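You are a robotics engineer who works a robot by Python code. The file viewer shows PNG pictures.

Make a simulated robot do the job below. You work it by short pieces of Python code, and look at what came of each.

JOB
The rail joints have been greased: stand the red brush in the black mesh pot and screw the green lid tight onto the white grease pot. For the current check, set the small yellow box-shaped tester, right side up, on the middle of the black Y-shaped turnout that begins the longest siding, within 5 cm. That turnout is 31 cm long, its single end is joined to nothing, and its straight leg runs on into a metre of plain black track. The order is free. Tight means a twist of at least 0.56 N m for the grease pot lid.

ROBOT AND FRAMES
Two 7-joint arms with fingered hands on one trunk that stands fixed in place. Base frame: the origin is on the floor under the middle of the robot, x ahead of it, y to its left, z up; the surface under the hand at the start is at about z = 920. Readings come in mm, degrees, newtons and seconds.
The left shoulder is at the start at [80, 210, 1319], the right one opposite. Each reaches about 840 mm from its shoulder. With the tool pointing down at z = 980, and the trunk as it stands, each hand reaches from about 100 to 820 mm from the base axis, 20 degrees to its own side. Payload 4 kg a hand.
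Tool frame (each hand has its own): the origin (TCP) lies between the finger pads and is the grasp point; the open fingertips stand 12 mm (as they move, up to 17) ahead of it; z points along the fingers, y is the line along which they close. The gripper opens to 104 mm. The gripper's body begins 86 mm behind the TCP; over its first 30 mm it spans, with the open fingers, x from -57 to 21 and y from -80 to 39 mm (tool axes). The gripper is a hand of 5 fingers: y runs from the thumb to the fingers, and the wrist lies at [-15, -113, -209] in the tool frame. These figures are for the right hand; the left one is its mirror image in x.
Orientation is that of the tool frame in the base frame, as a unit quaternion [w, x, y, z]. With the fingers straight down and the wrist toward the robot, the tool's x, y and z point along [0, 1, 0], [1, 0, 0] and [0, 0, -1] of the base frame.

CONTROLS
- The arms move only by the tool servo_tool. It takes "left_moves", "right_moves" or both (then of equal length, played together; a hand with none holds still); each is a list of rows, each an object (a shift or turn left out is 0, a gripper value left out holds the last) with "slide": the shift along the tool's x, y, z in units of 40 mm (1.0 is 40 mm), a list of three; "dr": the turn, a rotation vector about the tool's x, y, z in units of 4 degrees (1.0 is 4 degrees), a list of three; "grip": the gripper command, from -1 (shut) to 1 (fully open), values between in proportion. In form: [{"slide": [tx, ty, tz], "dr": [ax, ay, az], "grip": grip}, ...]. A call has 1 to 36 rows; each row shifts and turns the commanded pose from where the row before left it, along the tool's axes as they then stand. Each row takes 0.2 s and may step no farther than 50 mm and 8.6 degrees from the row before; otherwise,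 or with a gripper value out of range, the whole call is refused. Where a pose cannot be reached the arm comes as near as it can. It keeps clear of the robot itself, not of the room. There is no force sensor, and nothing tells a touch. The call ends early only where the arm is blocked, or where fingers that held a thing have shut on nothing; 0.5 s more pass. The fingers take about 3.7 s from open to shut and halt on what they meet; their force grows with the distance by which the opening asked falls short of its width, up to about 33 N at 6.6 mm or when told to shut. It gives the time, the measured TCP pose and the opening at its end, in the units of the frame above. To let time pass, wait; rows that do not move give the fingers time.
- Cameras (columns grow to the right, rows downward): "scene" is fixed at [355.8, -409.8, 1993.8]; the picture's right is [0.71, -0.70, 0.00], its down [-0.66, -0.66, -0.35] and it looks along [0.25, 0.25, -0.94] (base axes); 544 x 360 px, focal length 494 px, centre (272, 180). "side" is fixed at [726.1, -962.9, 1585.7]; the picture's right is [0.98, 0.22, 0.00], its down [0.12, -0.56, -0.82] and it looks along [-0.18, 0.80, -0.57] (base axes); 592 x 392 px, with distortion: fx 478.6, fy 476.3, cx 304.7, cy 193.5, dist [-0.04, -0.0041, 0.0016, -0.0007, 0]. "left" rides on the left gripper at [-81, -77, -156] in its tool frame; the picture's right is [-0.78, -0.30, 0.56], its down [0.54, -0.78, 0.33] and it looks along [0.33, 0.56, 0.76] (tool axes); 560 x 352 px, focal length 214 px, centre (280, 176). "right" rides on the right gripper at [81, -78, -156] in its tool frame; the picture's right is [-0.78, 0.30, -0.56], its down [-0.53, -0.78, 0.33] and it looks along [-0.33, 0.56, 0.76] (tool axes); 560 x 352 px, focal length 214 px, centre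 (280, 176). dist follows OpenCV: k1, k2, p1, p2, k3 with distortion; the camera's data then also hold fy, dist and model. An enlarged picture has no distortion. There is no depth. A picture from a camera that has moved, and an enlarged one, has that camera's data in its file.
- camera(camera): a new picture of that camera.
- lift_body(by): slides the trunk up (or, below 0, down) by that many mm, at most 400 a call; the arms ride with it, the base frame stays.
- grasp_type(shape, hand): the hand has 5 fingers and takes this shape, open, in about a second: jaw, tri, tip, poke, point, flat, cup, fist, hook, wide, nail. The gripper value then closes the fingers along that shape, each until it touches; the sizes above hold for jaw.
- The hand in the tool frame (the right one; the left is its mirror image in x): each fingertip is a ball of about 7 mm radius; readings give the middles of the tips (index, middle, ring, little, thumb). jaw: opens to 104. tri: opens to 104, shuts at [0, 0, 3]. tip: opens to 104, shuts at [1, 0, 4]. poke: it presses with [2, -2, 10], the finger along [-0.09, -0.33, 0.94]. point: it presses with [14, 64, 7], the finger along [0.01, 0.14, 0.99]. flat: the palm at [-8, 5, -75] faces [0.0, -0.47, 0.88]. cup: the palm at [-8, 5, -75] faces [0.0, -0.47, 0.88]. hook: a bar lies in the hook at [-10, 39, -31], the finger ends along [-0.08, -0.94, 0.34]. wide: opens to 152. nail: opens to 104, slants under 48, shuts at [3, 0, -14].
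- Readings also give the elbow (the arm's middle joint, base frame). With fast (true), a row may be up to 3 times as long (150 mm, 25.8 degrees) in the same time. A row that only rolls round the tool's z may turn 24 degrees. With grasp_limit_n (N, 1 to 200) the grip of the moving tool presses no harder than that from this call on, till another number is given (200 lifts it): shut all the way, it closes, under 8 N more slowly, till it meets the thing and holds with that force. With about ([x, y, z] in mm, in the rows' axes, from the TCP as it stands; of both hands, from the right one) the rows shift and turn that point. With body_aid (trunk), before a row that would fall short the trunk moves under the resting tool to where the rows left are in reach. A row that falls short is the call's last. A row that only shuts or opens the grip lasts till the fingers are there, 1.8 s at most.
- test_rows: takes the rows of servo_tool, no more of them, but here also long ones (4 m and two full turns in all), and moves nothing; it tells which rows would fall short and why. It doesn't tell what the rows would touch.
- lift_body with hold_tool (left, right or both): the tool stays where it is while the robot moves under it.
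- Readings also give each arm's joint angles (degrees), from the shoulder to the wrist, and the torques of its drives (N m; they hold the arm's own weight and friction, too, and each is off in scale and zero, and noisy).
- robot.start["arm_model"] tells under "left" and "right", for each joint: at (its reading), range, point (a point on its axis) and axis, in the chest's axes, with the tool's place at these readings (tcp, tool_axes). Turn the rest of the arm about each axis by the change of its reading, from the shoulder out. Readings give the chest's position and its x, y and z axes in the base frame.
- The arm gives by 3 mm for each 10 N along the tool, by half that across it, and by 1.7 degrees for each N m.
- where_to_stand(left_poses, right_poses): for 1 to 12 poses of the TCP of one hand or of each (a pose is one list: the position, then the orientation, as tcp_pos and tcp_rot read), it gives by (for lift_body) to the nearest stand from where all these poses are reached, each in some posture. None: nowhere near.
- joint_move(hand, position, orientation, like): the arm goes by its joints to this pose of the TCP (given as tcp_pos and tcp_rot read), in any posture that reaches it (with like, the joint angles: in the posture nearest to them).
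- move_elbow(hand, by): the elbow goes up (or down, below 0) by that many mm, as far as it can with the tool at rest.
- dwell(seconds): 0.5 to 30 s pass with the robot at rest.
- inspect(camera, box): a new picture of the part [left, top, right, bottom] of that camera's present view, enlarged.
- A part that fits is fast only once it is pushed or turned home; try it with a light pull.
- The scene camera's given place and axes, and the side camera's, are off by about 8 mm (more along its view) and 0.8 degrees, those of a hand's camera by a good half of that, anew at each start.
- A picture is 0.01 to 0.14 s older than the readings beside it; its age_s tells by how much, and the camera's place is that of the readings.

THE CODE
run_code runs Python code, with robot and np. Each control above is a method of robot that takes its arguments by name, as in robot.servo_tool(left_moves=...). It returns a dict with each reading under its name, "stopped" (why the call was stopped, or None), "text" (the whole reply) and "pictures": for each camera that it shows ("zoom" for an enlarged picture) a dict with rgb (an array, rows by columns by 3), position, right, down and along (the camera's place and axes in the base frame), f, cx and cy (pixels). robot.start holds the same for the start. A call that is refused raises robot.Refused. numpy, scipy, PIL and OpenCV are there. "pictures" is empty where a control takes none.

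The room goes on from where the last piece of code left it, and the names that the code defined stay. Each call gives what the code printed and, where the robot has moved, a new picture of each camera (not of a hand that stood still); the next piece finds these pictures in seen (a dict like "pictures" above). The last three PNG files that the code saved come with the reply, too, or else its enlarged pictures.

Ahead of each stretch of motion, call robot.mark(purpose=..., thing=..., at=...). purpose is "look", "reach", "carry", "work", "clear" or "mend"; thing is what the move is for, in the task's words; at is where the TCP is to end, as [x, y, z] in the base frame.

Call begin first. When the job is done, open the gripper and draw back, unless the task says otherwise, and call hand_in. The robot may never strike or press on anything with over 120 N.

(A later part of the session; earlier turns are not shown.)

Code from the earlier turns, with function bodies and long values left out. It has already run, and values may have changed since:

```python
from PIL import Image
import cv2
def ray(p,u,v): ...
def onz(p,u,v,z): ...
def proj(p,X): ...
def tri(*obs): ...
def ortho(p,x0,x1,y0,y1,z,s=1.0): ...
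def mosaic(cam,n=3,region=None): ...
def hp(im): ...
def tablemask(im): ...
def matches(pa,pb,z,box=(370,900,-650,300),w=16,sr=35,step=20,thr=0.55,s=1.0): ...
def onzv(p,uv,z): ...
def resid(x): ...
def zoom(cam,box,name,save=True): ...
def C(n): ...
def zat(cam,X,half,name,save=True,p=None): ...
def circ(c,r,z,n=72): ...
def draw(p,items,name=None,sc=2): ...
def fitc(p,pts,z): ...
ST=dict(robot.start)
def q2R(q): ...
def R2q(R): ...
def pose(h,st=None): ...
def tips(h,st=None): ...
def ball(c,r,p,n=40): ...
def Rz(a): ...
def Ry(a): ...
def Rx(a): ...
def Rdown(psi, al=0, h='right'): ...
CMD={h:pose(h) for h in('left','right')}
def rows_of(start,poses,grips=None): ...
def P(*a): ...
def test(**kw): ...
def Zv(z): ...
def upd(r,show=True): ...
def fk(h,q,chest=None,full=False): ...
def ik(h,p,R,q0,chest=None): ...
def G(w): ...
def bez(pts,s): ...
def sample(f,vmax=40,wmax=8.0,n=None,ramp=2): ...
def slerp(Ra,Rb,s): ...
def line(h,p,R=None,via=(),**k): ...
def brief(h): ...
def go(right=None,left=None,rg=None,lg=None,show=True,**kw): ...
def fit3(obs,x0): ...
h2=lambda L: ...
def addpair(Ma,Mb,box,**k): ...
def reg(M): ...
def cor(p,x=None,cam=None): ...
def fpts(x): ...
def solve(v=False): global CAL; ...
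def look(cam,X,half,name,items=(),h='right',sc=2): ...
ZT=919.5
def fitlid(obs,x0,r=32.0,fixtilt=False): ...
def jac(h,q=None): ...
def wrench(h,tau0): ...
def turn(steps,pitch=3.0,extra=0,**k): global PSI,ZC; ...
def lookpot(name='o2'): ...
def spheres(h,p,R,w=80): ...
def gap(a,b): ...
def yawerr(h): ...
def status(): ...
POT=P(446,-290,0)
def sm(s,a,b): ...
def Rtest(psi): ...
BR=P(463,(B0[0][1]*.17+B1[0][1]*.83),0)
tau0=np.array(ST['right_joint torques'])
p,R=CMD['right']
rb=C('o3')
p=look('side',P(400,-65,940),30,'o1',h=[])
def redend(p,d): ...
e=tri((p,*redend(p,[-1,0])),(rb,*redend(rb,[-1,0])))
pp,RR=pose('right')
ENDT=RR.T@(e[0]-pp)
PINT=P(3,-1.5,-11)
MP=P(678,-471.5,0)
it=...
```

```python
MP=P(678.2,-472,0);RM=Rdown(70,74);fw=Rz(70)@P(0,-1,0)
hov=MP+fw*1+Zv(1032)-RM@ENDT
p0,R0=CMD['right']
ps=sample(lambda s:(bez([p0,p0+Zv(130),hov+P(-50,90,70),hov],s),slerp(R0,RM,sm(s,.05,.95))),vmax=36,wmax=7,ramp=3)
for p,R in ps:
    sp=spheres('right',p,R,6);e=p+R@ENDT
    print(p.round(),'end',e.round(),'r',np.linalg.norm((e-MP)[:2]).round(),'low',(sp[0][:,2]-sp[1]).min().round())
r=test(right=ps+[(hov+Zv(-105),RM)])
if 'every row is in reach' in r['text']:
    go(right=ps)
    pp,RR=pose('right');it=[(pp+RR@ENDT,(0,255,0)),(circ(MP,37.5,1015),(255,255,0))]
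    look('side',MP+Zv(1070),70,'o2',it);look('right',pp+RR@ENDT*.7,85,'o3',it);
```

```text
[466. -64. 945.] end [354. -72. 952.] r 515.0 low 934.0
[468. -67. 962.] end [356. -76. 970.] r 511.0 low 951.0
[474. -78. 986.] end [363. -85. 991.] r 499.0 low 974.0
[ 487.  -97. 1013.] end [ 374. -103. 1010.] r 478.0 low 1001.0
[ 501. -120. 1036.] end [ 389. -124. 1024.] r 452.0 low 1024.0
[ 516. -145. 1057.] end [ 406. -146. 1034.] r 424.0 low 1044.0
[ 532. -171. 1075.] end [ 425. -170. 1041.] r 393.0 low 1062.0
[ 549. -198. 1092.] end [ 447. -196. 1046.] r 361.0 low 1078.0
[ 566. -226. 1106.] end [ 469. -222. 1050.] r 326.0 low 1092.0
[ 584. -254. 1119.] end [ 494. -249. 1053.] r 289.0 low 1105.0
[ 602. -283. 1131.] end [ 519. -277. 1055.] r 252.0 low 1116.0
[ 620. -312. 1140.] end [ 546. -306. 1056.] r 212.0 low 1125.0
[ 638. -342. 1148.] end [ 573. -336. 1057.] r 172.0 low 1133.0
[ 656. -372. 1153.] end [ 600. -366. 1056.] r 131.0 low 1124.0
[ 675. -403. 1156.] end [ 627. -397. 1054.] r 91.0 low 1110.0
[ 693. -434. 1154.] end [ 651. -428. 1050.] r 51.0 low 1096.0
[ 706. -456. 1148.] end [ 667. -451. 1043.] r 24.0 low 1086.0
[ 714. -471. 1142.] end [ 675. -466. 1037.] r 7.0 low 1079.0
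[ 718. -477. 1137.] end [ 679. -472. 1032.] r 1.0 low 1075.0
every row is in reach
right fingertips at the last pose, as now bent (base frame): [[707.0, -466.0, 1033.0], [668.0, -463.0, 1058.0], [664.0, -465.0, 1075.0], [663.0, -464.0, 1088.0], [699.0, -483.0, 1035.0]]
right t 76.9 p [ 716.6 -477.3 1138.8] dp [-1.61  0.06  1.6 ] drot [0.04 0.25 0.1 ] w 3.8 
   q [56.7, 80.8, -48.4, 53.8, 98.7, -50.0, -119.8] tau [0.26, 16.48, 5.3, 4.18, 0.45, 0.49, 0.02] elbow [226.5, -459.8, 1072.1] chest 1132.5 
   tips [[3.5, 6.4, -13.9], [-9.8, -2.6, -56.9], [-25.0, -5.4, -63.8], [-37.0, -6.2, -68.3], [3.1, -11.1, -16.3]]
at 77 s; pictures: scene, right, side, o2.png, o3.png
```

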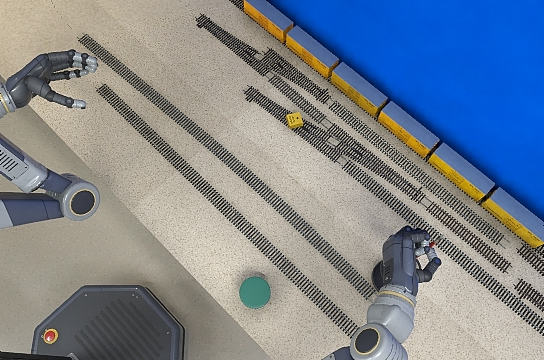

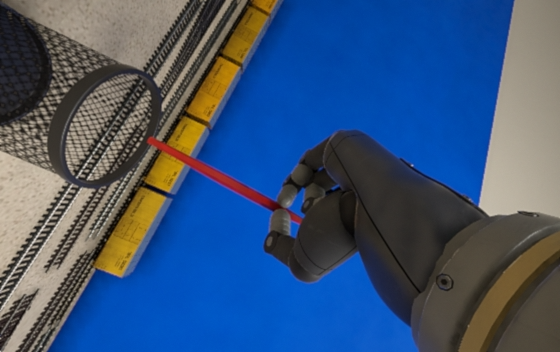

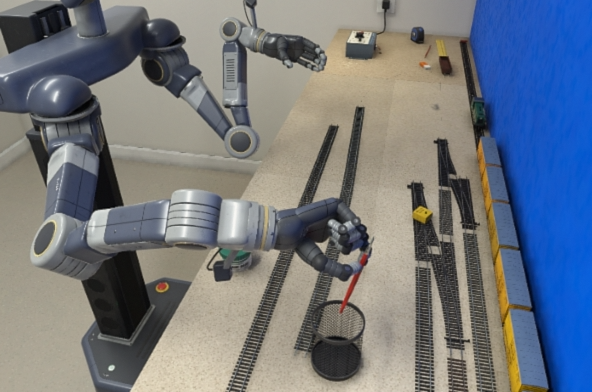

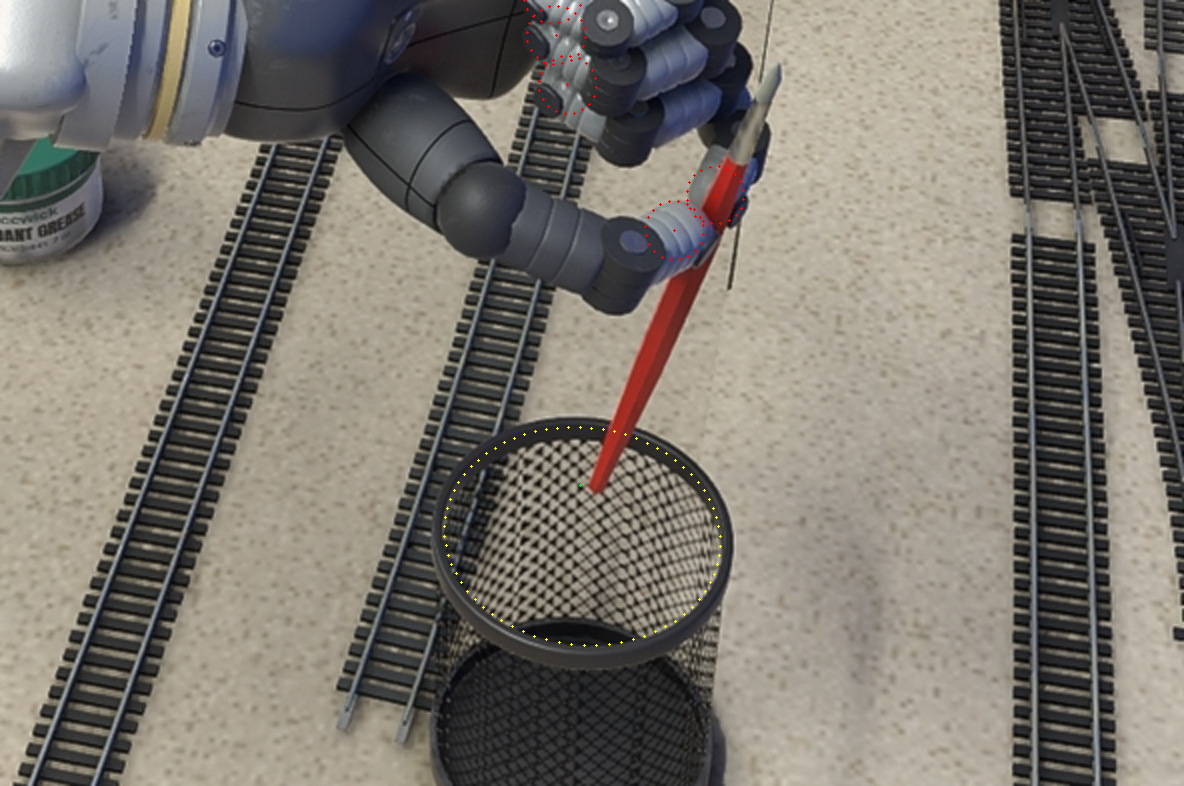

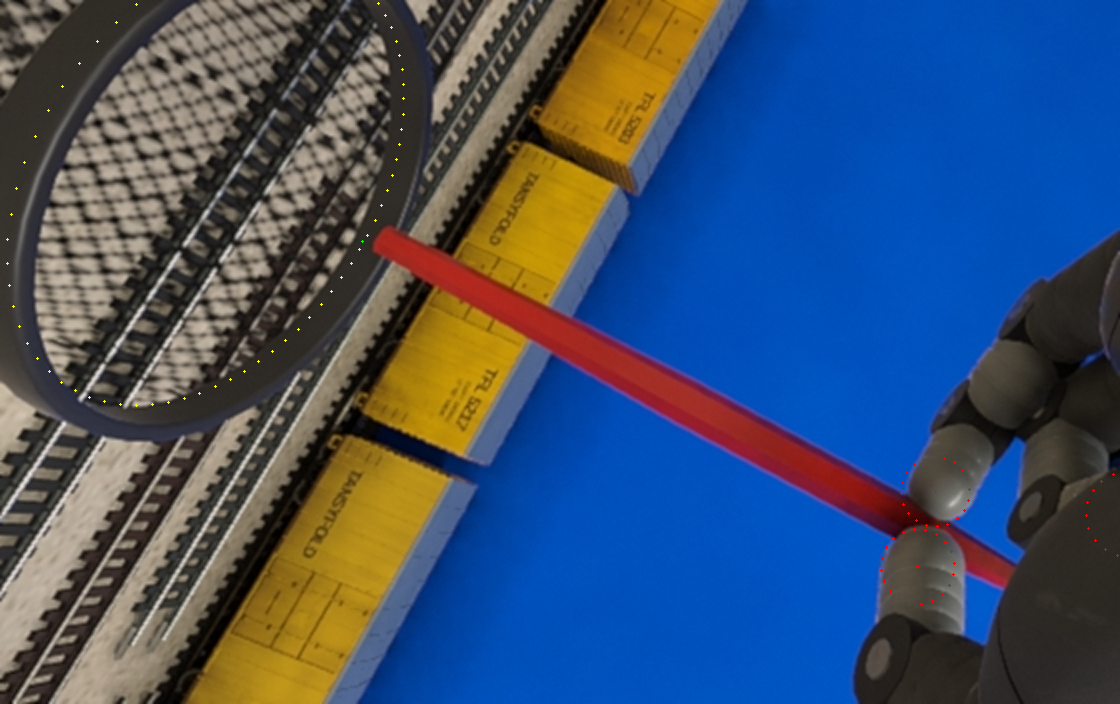

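```python
e=tri((C('o2'),595/2,490/2),(C('o3'),381/2,240/2));print(e)
ENDT=RR.T@(e[0]-pp);print(ENDT,'pinch',pp+RR@PINT,np.linalg.norm((pp+RR@PINT-MP)[:2]))
p,R=CMD['right'];tgt=p+Zv(932-e[0][2])
go(right=line('right',tgt,vmax=20))
pp,RR=pose('right');it=[(pp+RR@ENDT,(0,255,0)),(circ(MP,37.5,1015),(255,255,0))]
print('end',pp+RR@ENDT,'pinch',pp+RR@PINT)
look('side',MP+Zv(990),60,'o2',it);look('right',pp+RR@ENDT*.5,75,'o3',it);
```

```text
(array([ 681.2 , -471.11, 1033.2 ]), [1.2, 1.2])
[111.29  -6.15  -4.42] pinch [ 705.37 -474.83 1139.  ] 27.317165114748555
right t 79.0 p [ 717.6 -475.9 1037. ] dp [-0.61  1.46  1.  ] drot [-0.05  0.11  0.19] w 3.8 
   q [57.3, 68.4, -49.2, 55.6, 98.7, -45.4, -130.2] tau [-0.11, 15.8, 5.42, 4.8, 0.64, 0.37, -0.05] elbow [213.4, -448.0, 1009.5] chest 1132.8 
   tips [[3.5, 6.4, -13.9], [-9.8, -2.6, -56.9], [-25.0, -5.4, -63.8], [-37.0, -6.2, -68.3], [3.1, -11.1, -16.3]]
end [ 682.46 -469.94  931.3 ] pinch [ 706.37 -473.45 1037.17]
at 79 s; pictures: scene, right, side, o2.png, o3.png
```

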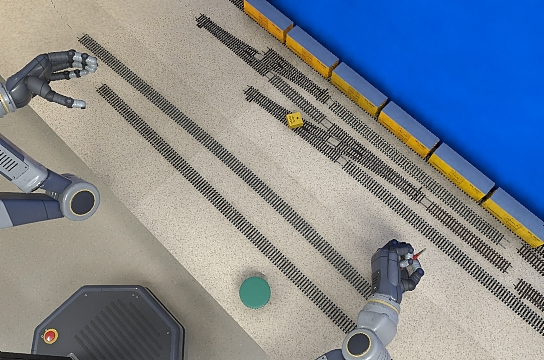

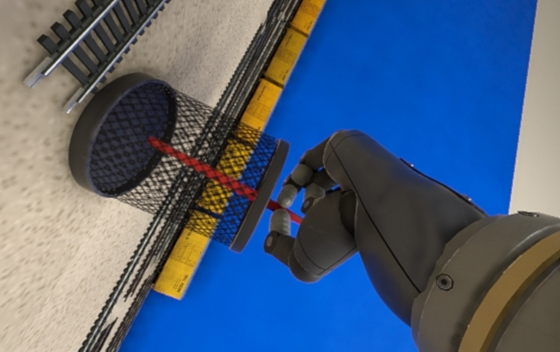

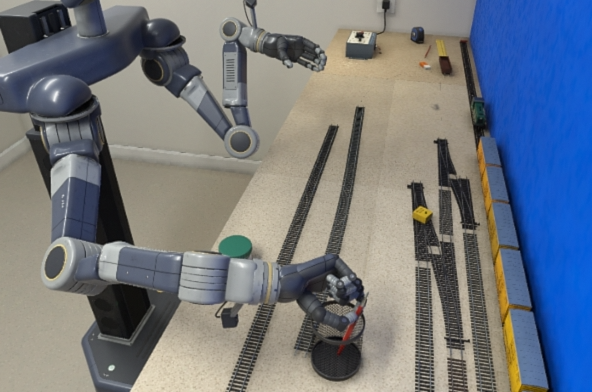

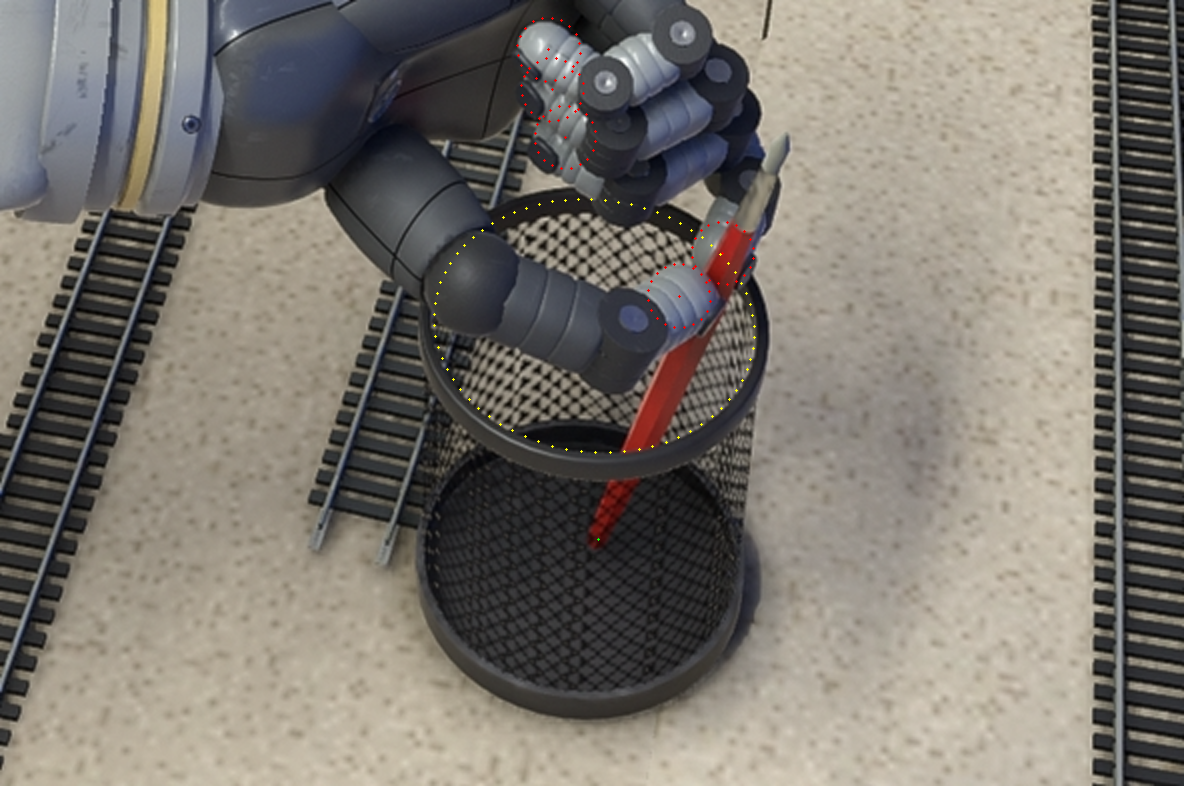

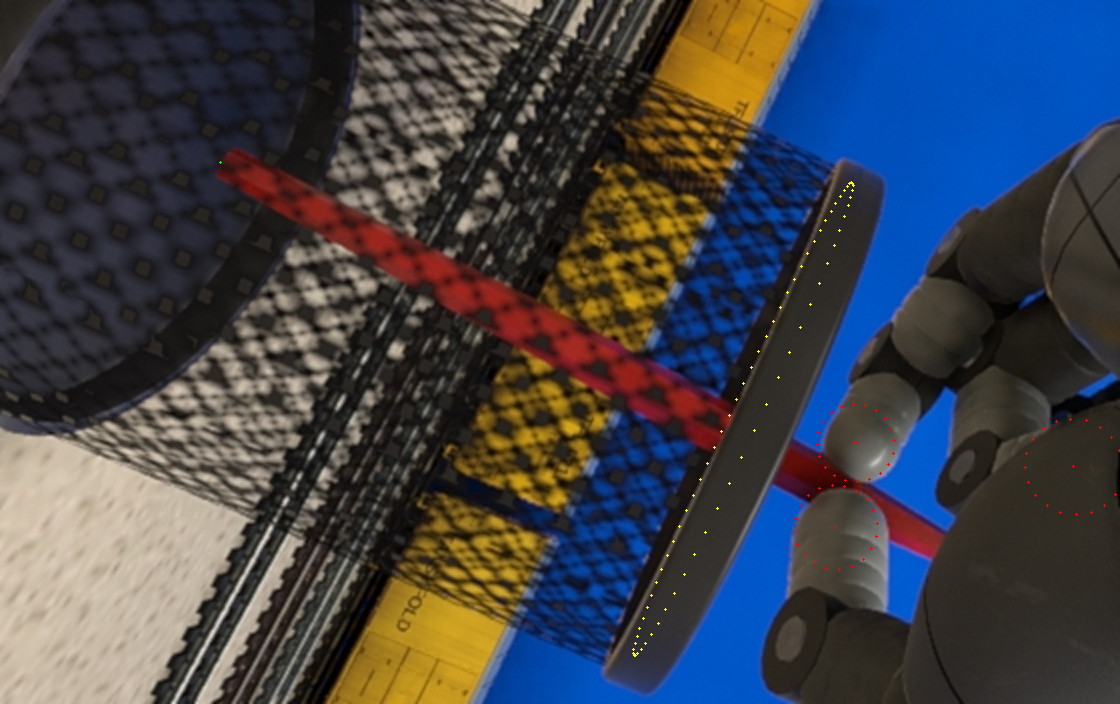

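```python
p,R=CMD['right'];t=p+P(5,-1.5,-4)
go(right=[((p+t)/2,R),(t,R)],show=False)
robot.mark(purpose='clear',thing='red brush',at=[560,-440,1160])
go(right=[(t,R)],rg=G(24))
look('side',MP+Zv(990),60,'o2');look('right',MP+Zv(990),75,'o3');
```

```text
right t 81.4 p [ 723.  -479.5 1035.4] dp [-0.21 -0.64  3.4 ] drot [0.04 0.25 0.1 ] w 24.4 
   q [56.2, 68.5, -48.5, 53.5, 99.3, -45.5, -132.0] tau [0.24, 15.33, 5.14, 5.45, 0.61, 0.4, 0.0] elbow [223.1, -445.1, 1012.5] chest 1132.8 
   tips [[2.1, 19.3, -14.2], [-8.4, -4.6, -48.3], [-24.6, -4.8, -57.7], [-37.6, -7.1, -62.6], [1.7, -20.0, -15.6]]
at 81 s; pictures: scene, right, side, o2.png, o3.png
```

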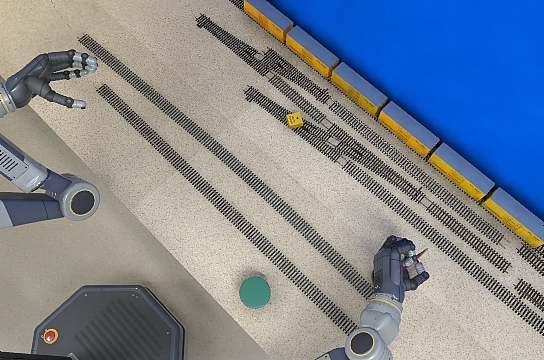

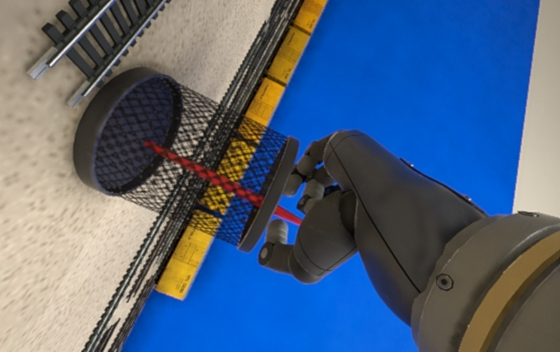

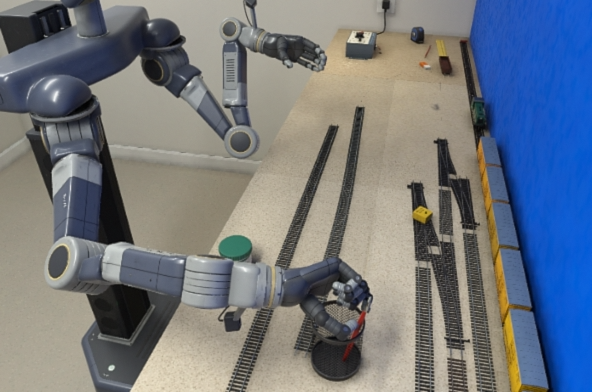

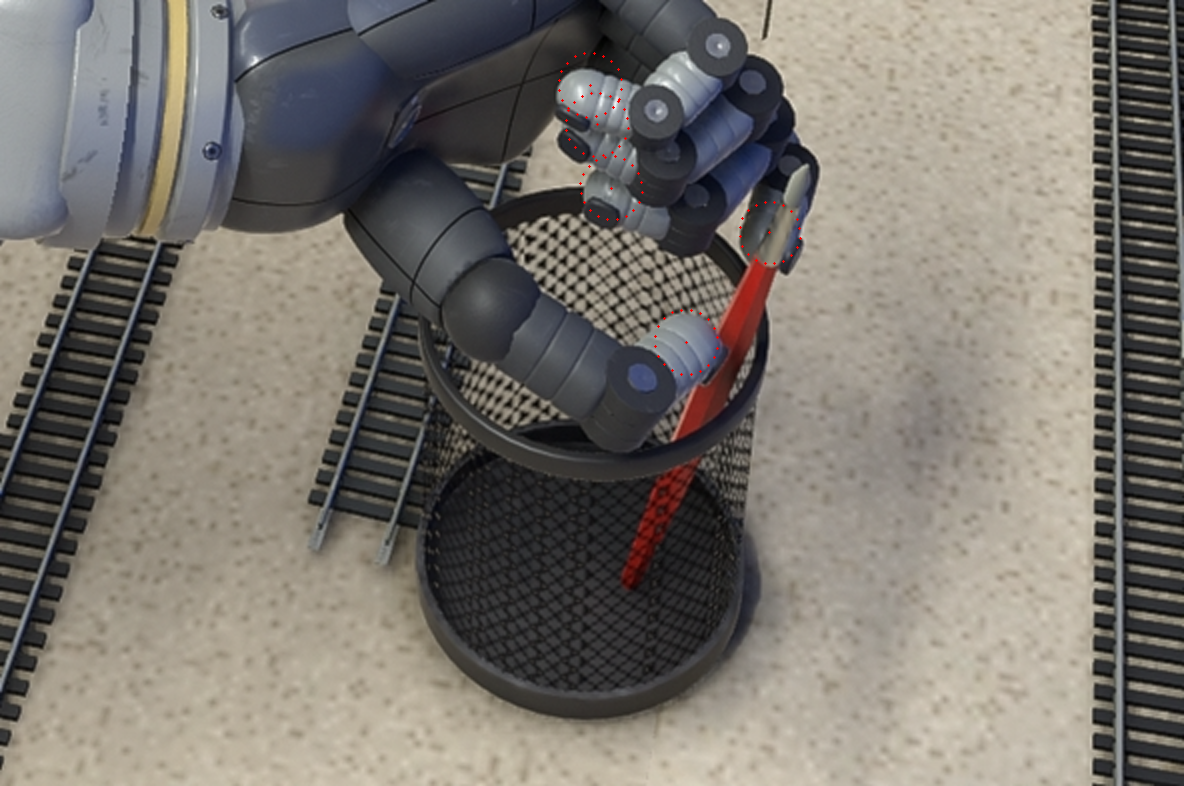

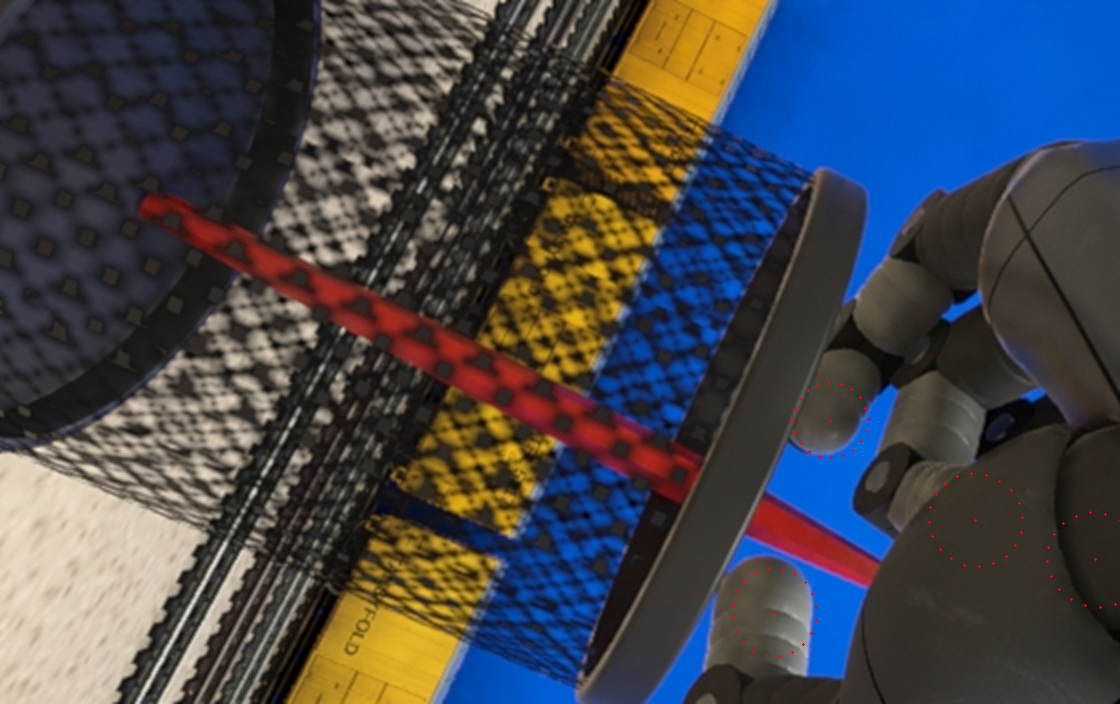

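```python
p,R=CMD['right'];t=P(600,-436,1170)
robot.mark(purpose='clear',thing='red brush',at=t.tolist())
ps=line('right',t,Rdown(70,50),via=[p-fw*50+Zv(50)],vmax=32,ramp=3)
go(right=ps,rg=[G(24)]*2+[1]*(len(ps)-2),grasp_limit_n=200)
look('side',MP+Zv(990),60,'o1',h=[]);look('side',POT+Zv(945),33,'o2',h=[])
Mn=mosaic('scene',3,region=(150,0,400,200))
a=ortho(cor(Mn),750,880,-260,130,923,3);Image.fromarray(a).save('o3.png')
b=ortho(cor(Mn),750,880,-260,130,932,3).astype(int);m=(b[...,0]>140)&(b[...,2]<80)&(b[...,1]>110);v,u=np.nonzero(m)
print('tester',880-v.mean()/3,130-u.mean()/3)
```

```text
right t 83.7 p [ 599.1 -436.1 1170.8] dp [-0.9 -0.1  0.8] drot [ 0.04  0.14 -0.2 ] w 91.7 
   q [67.8, 92.8, -50.9, 68.0, 100.9, -72.8, -86.2] tau [-0.01, 14.43, 5.82, 1.01, 0.33, 0.56, 0.01] elbow [180.7, -494.5, 1134.5] chest 1133.0 
   tips [[-0.1, 58.3, 2.2], [-8.5, -3.2, -46.8], [-25.5, -8.2, -55.6], [-37.6, -7.1, -62.6], [-1.0, -58.6, 1.8]]
tester 806.5736680130794 -63.10575751747129
at 90 s; pictures: scene, right, side, o1.png, o2.png, o3.png
```

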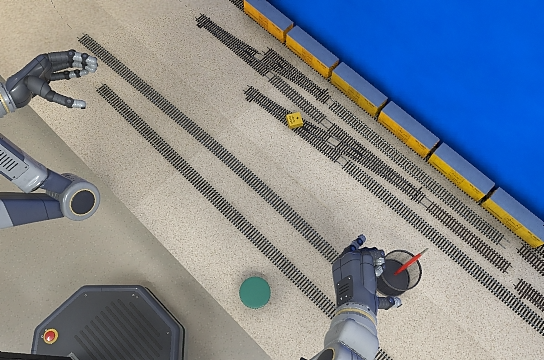

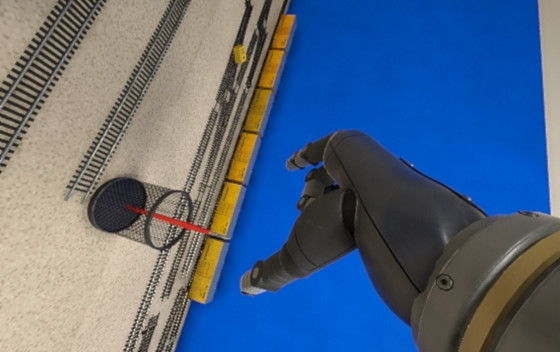

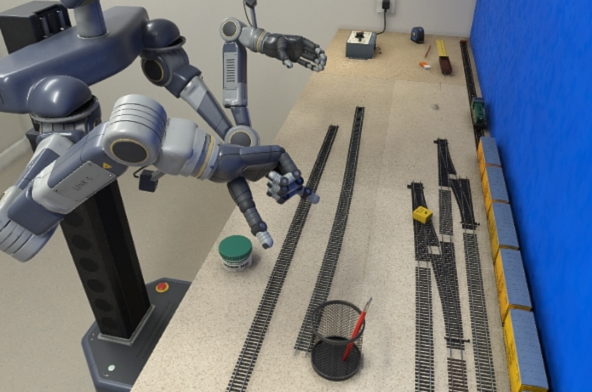

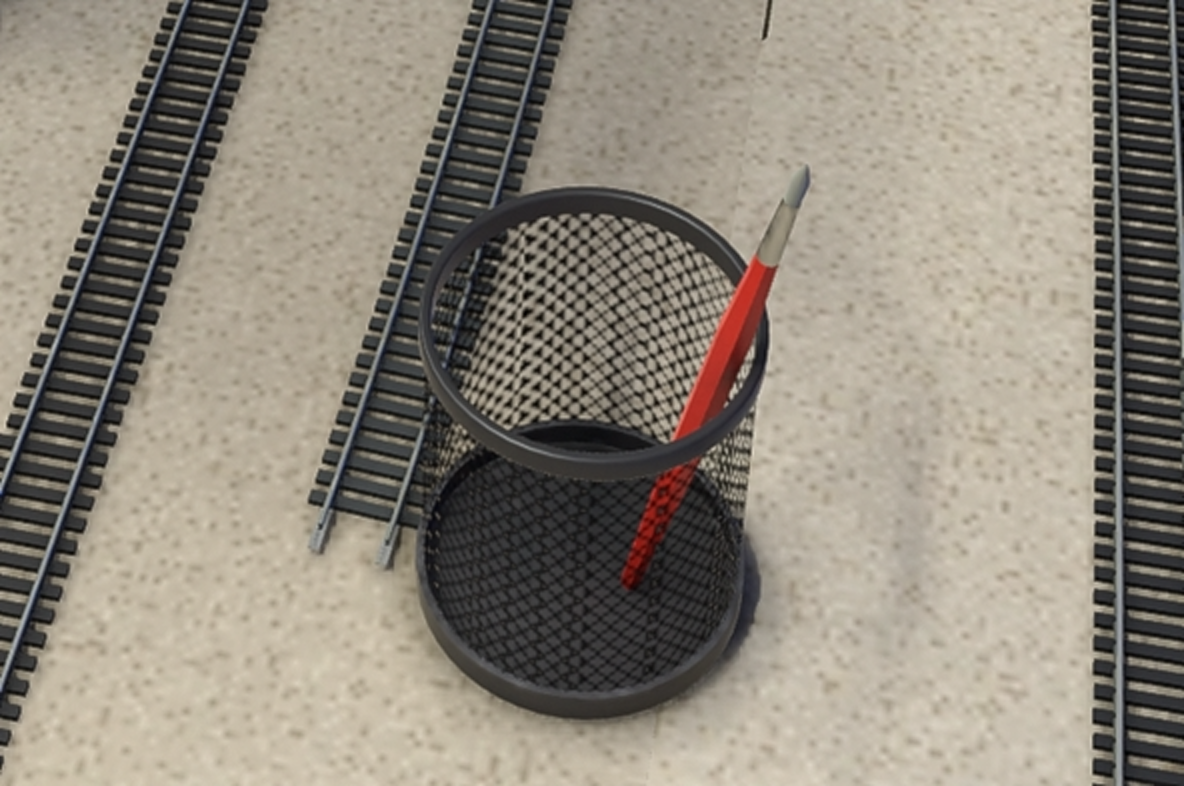

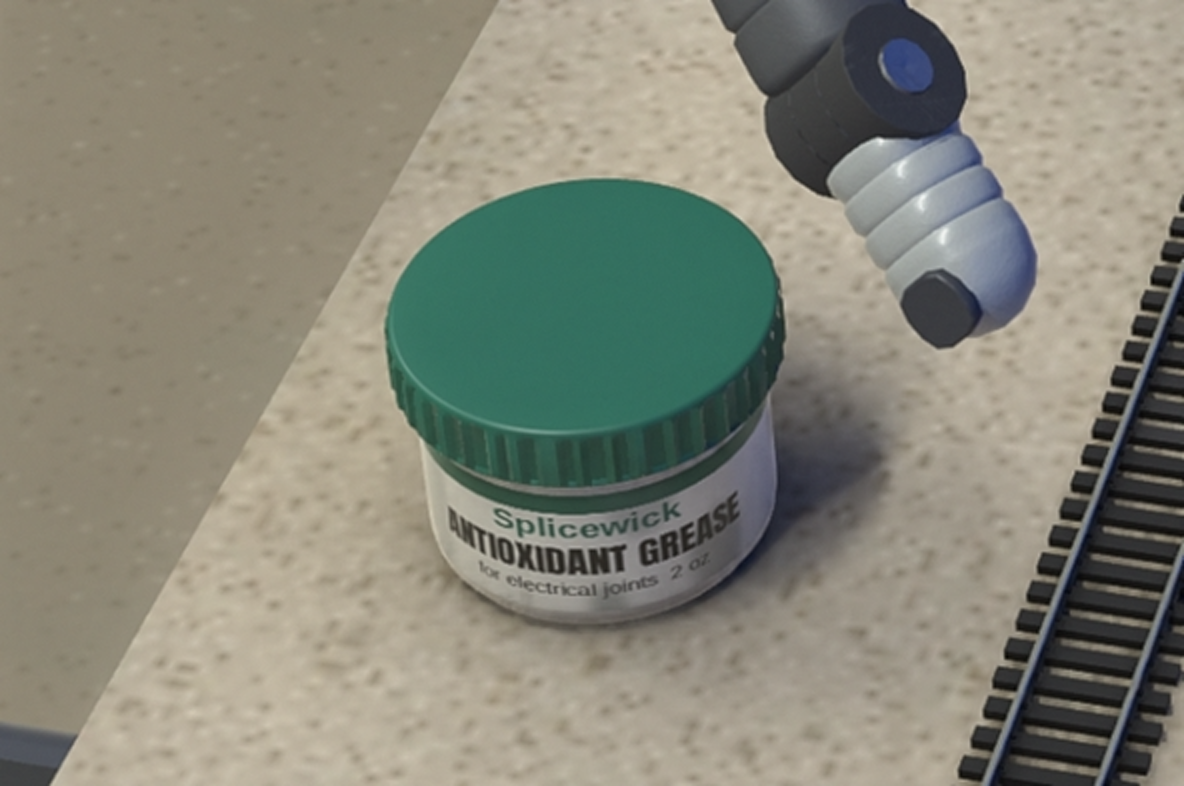

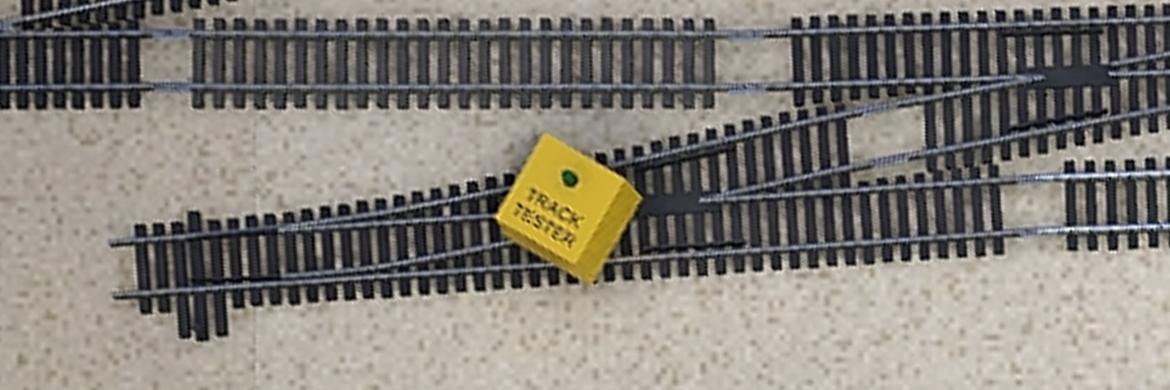

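Request:
hand_in()

```text
Handed in.
```

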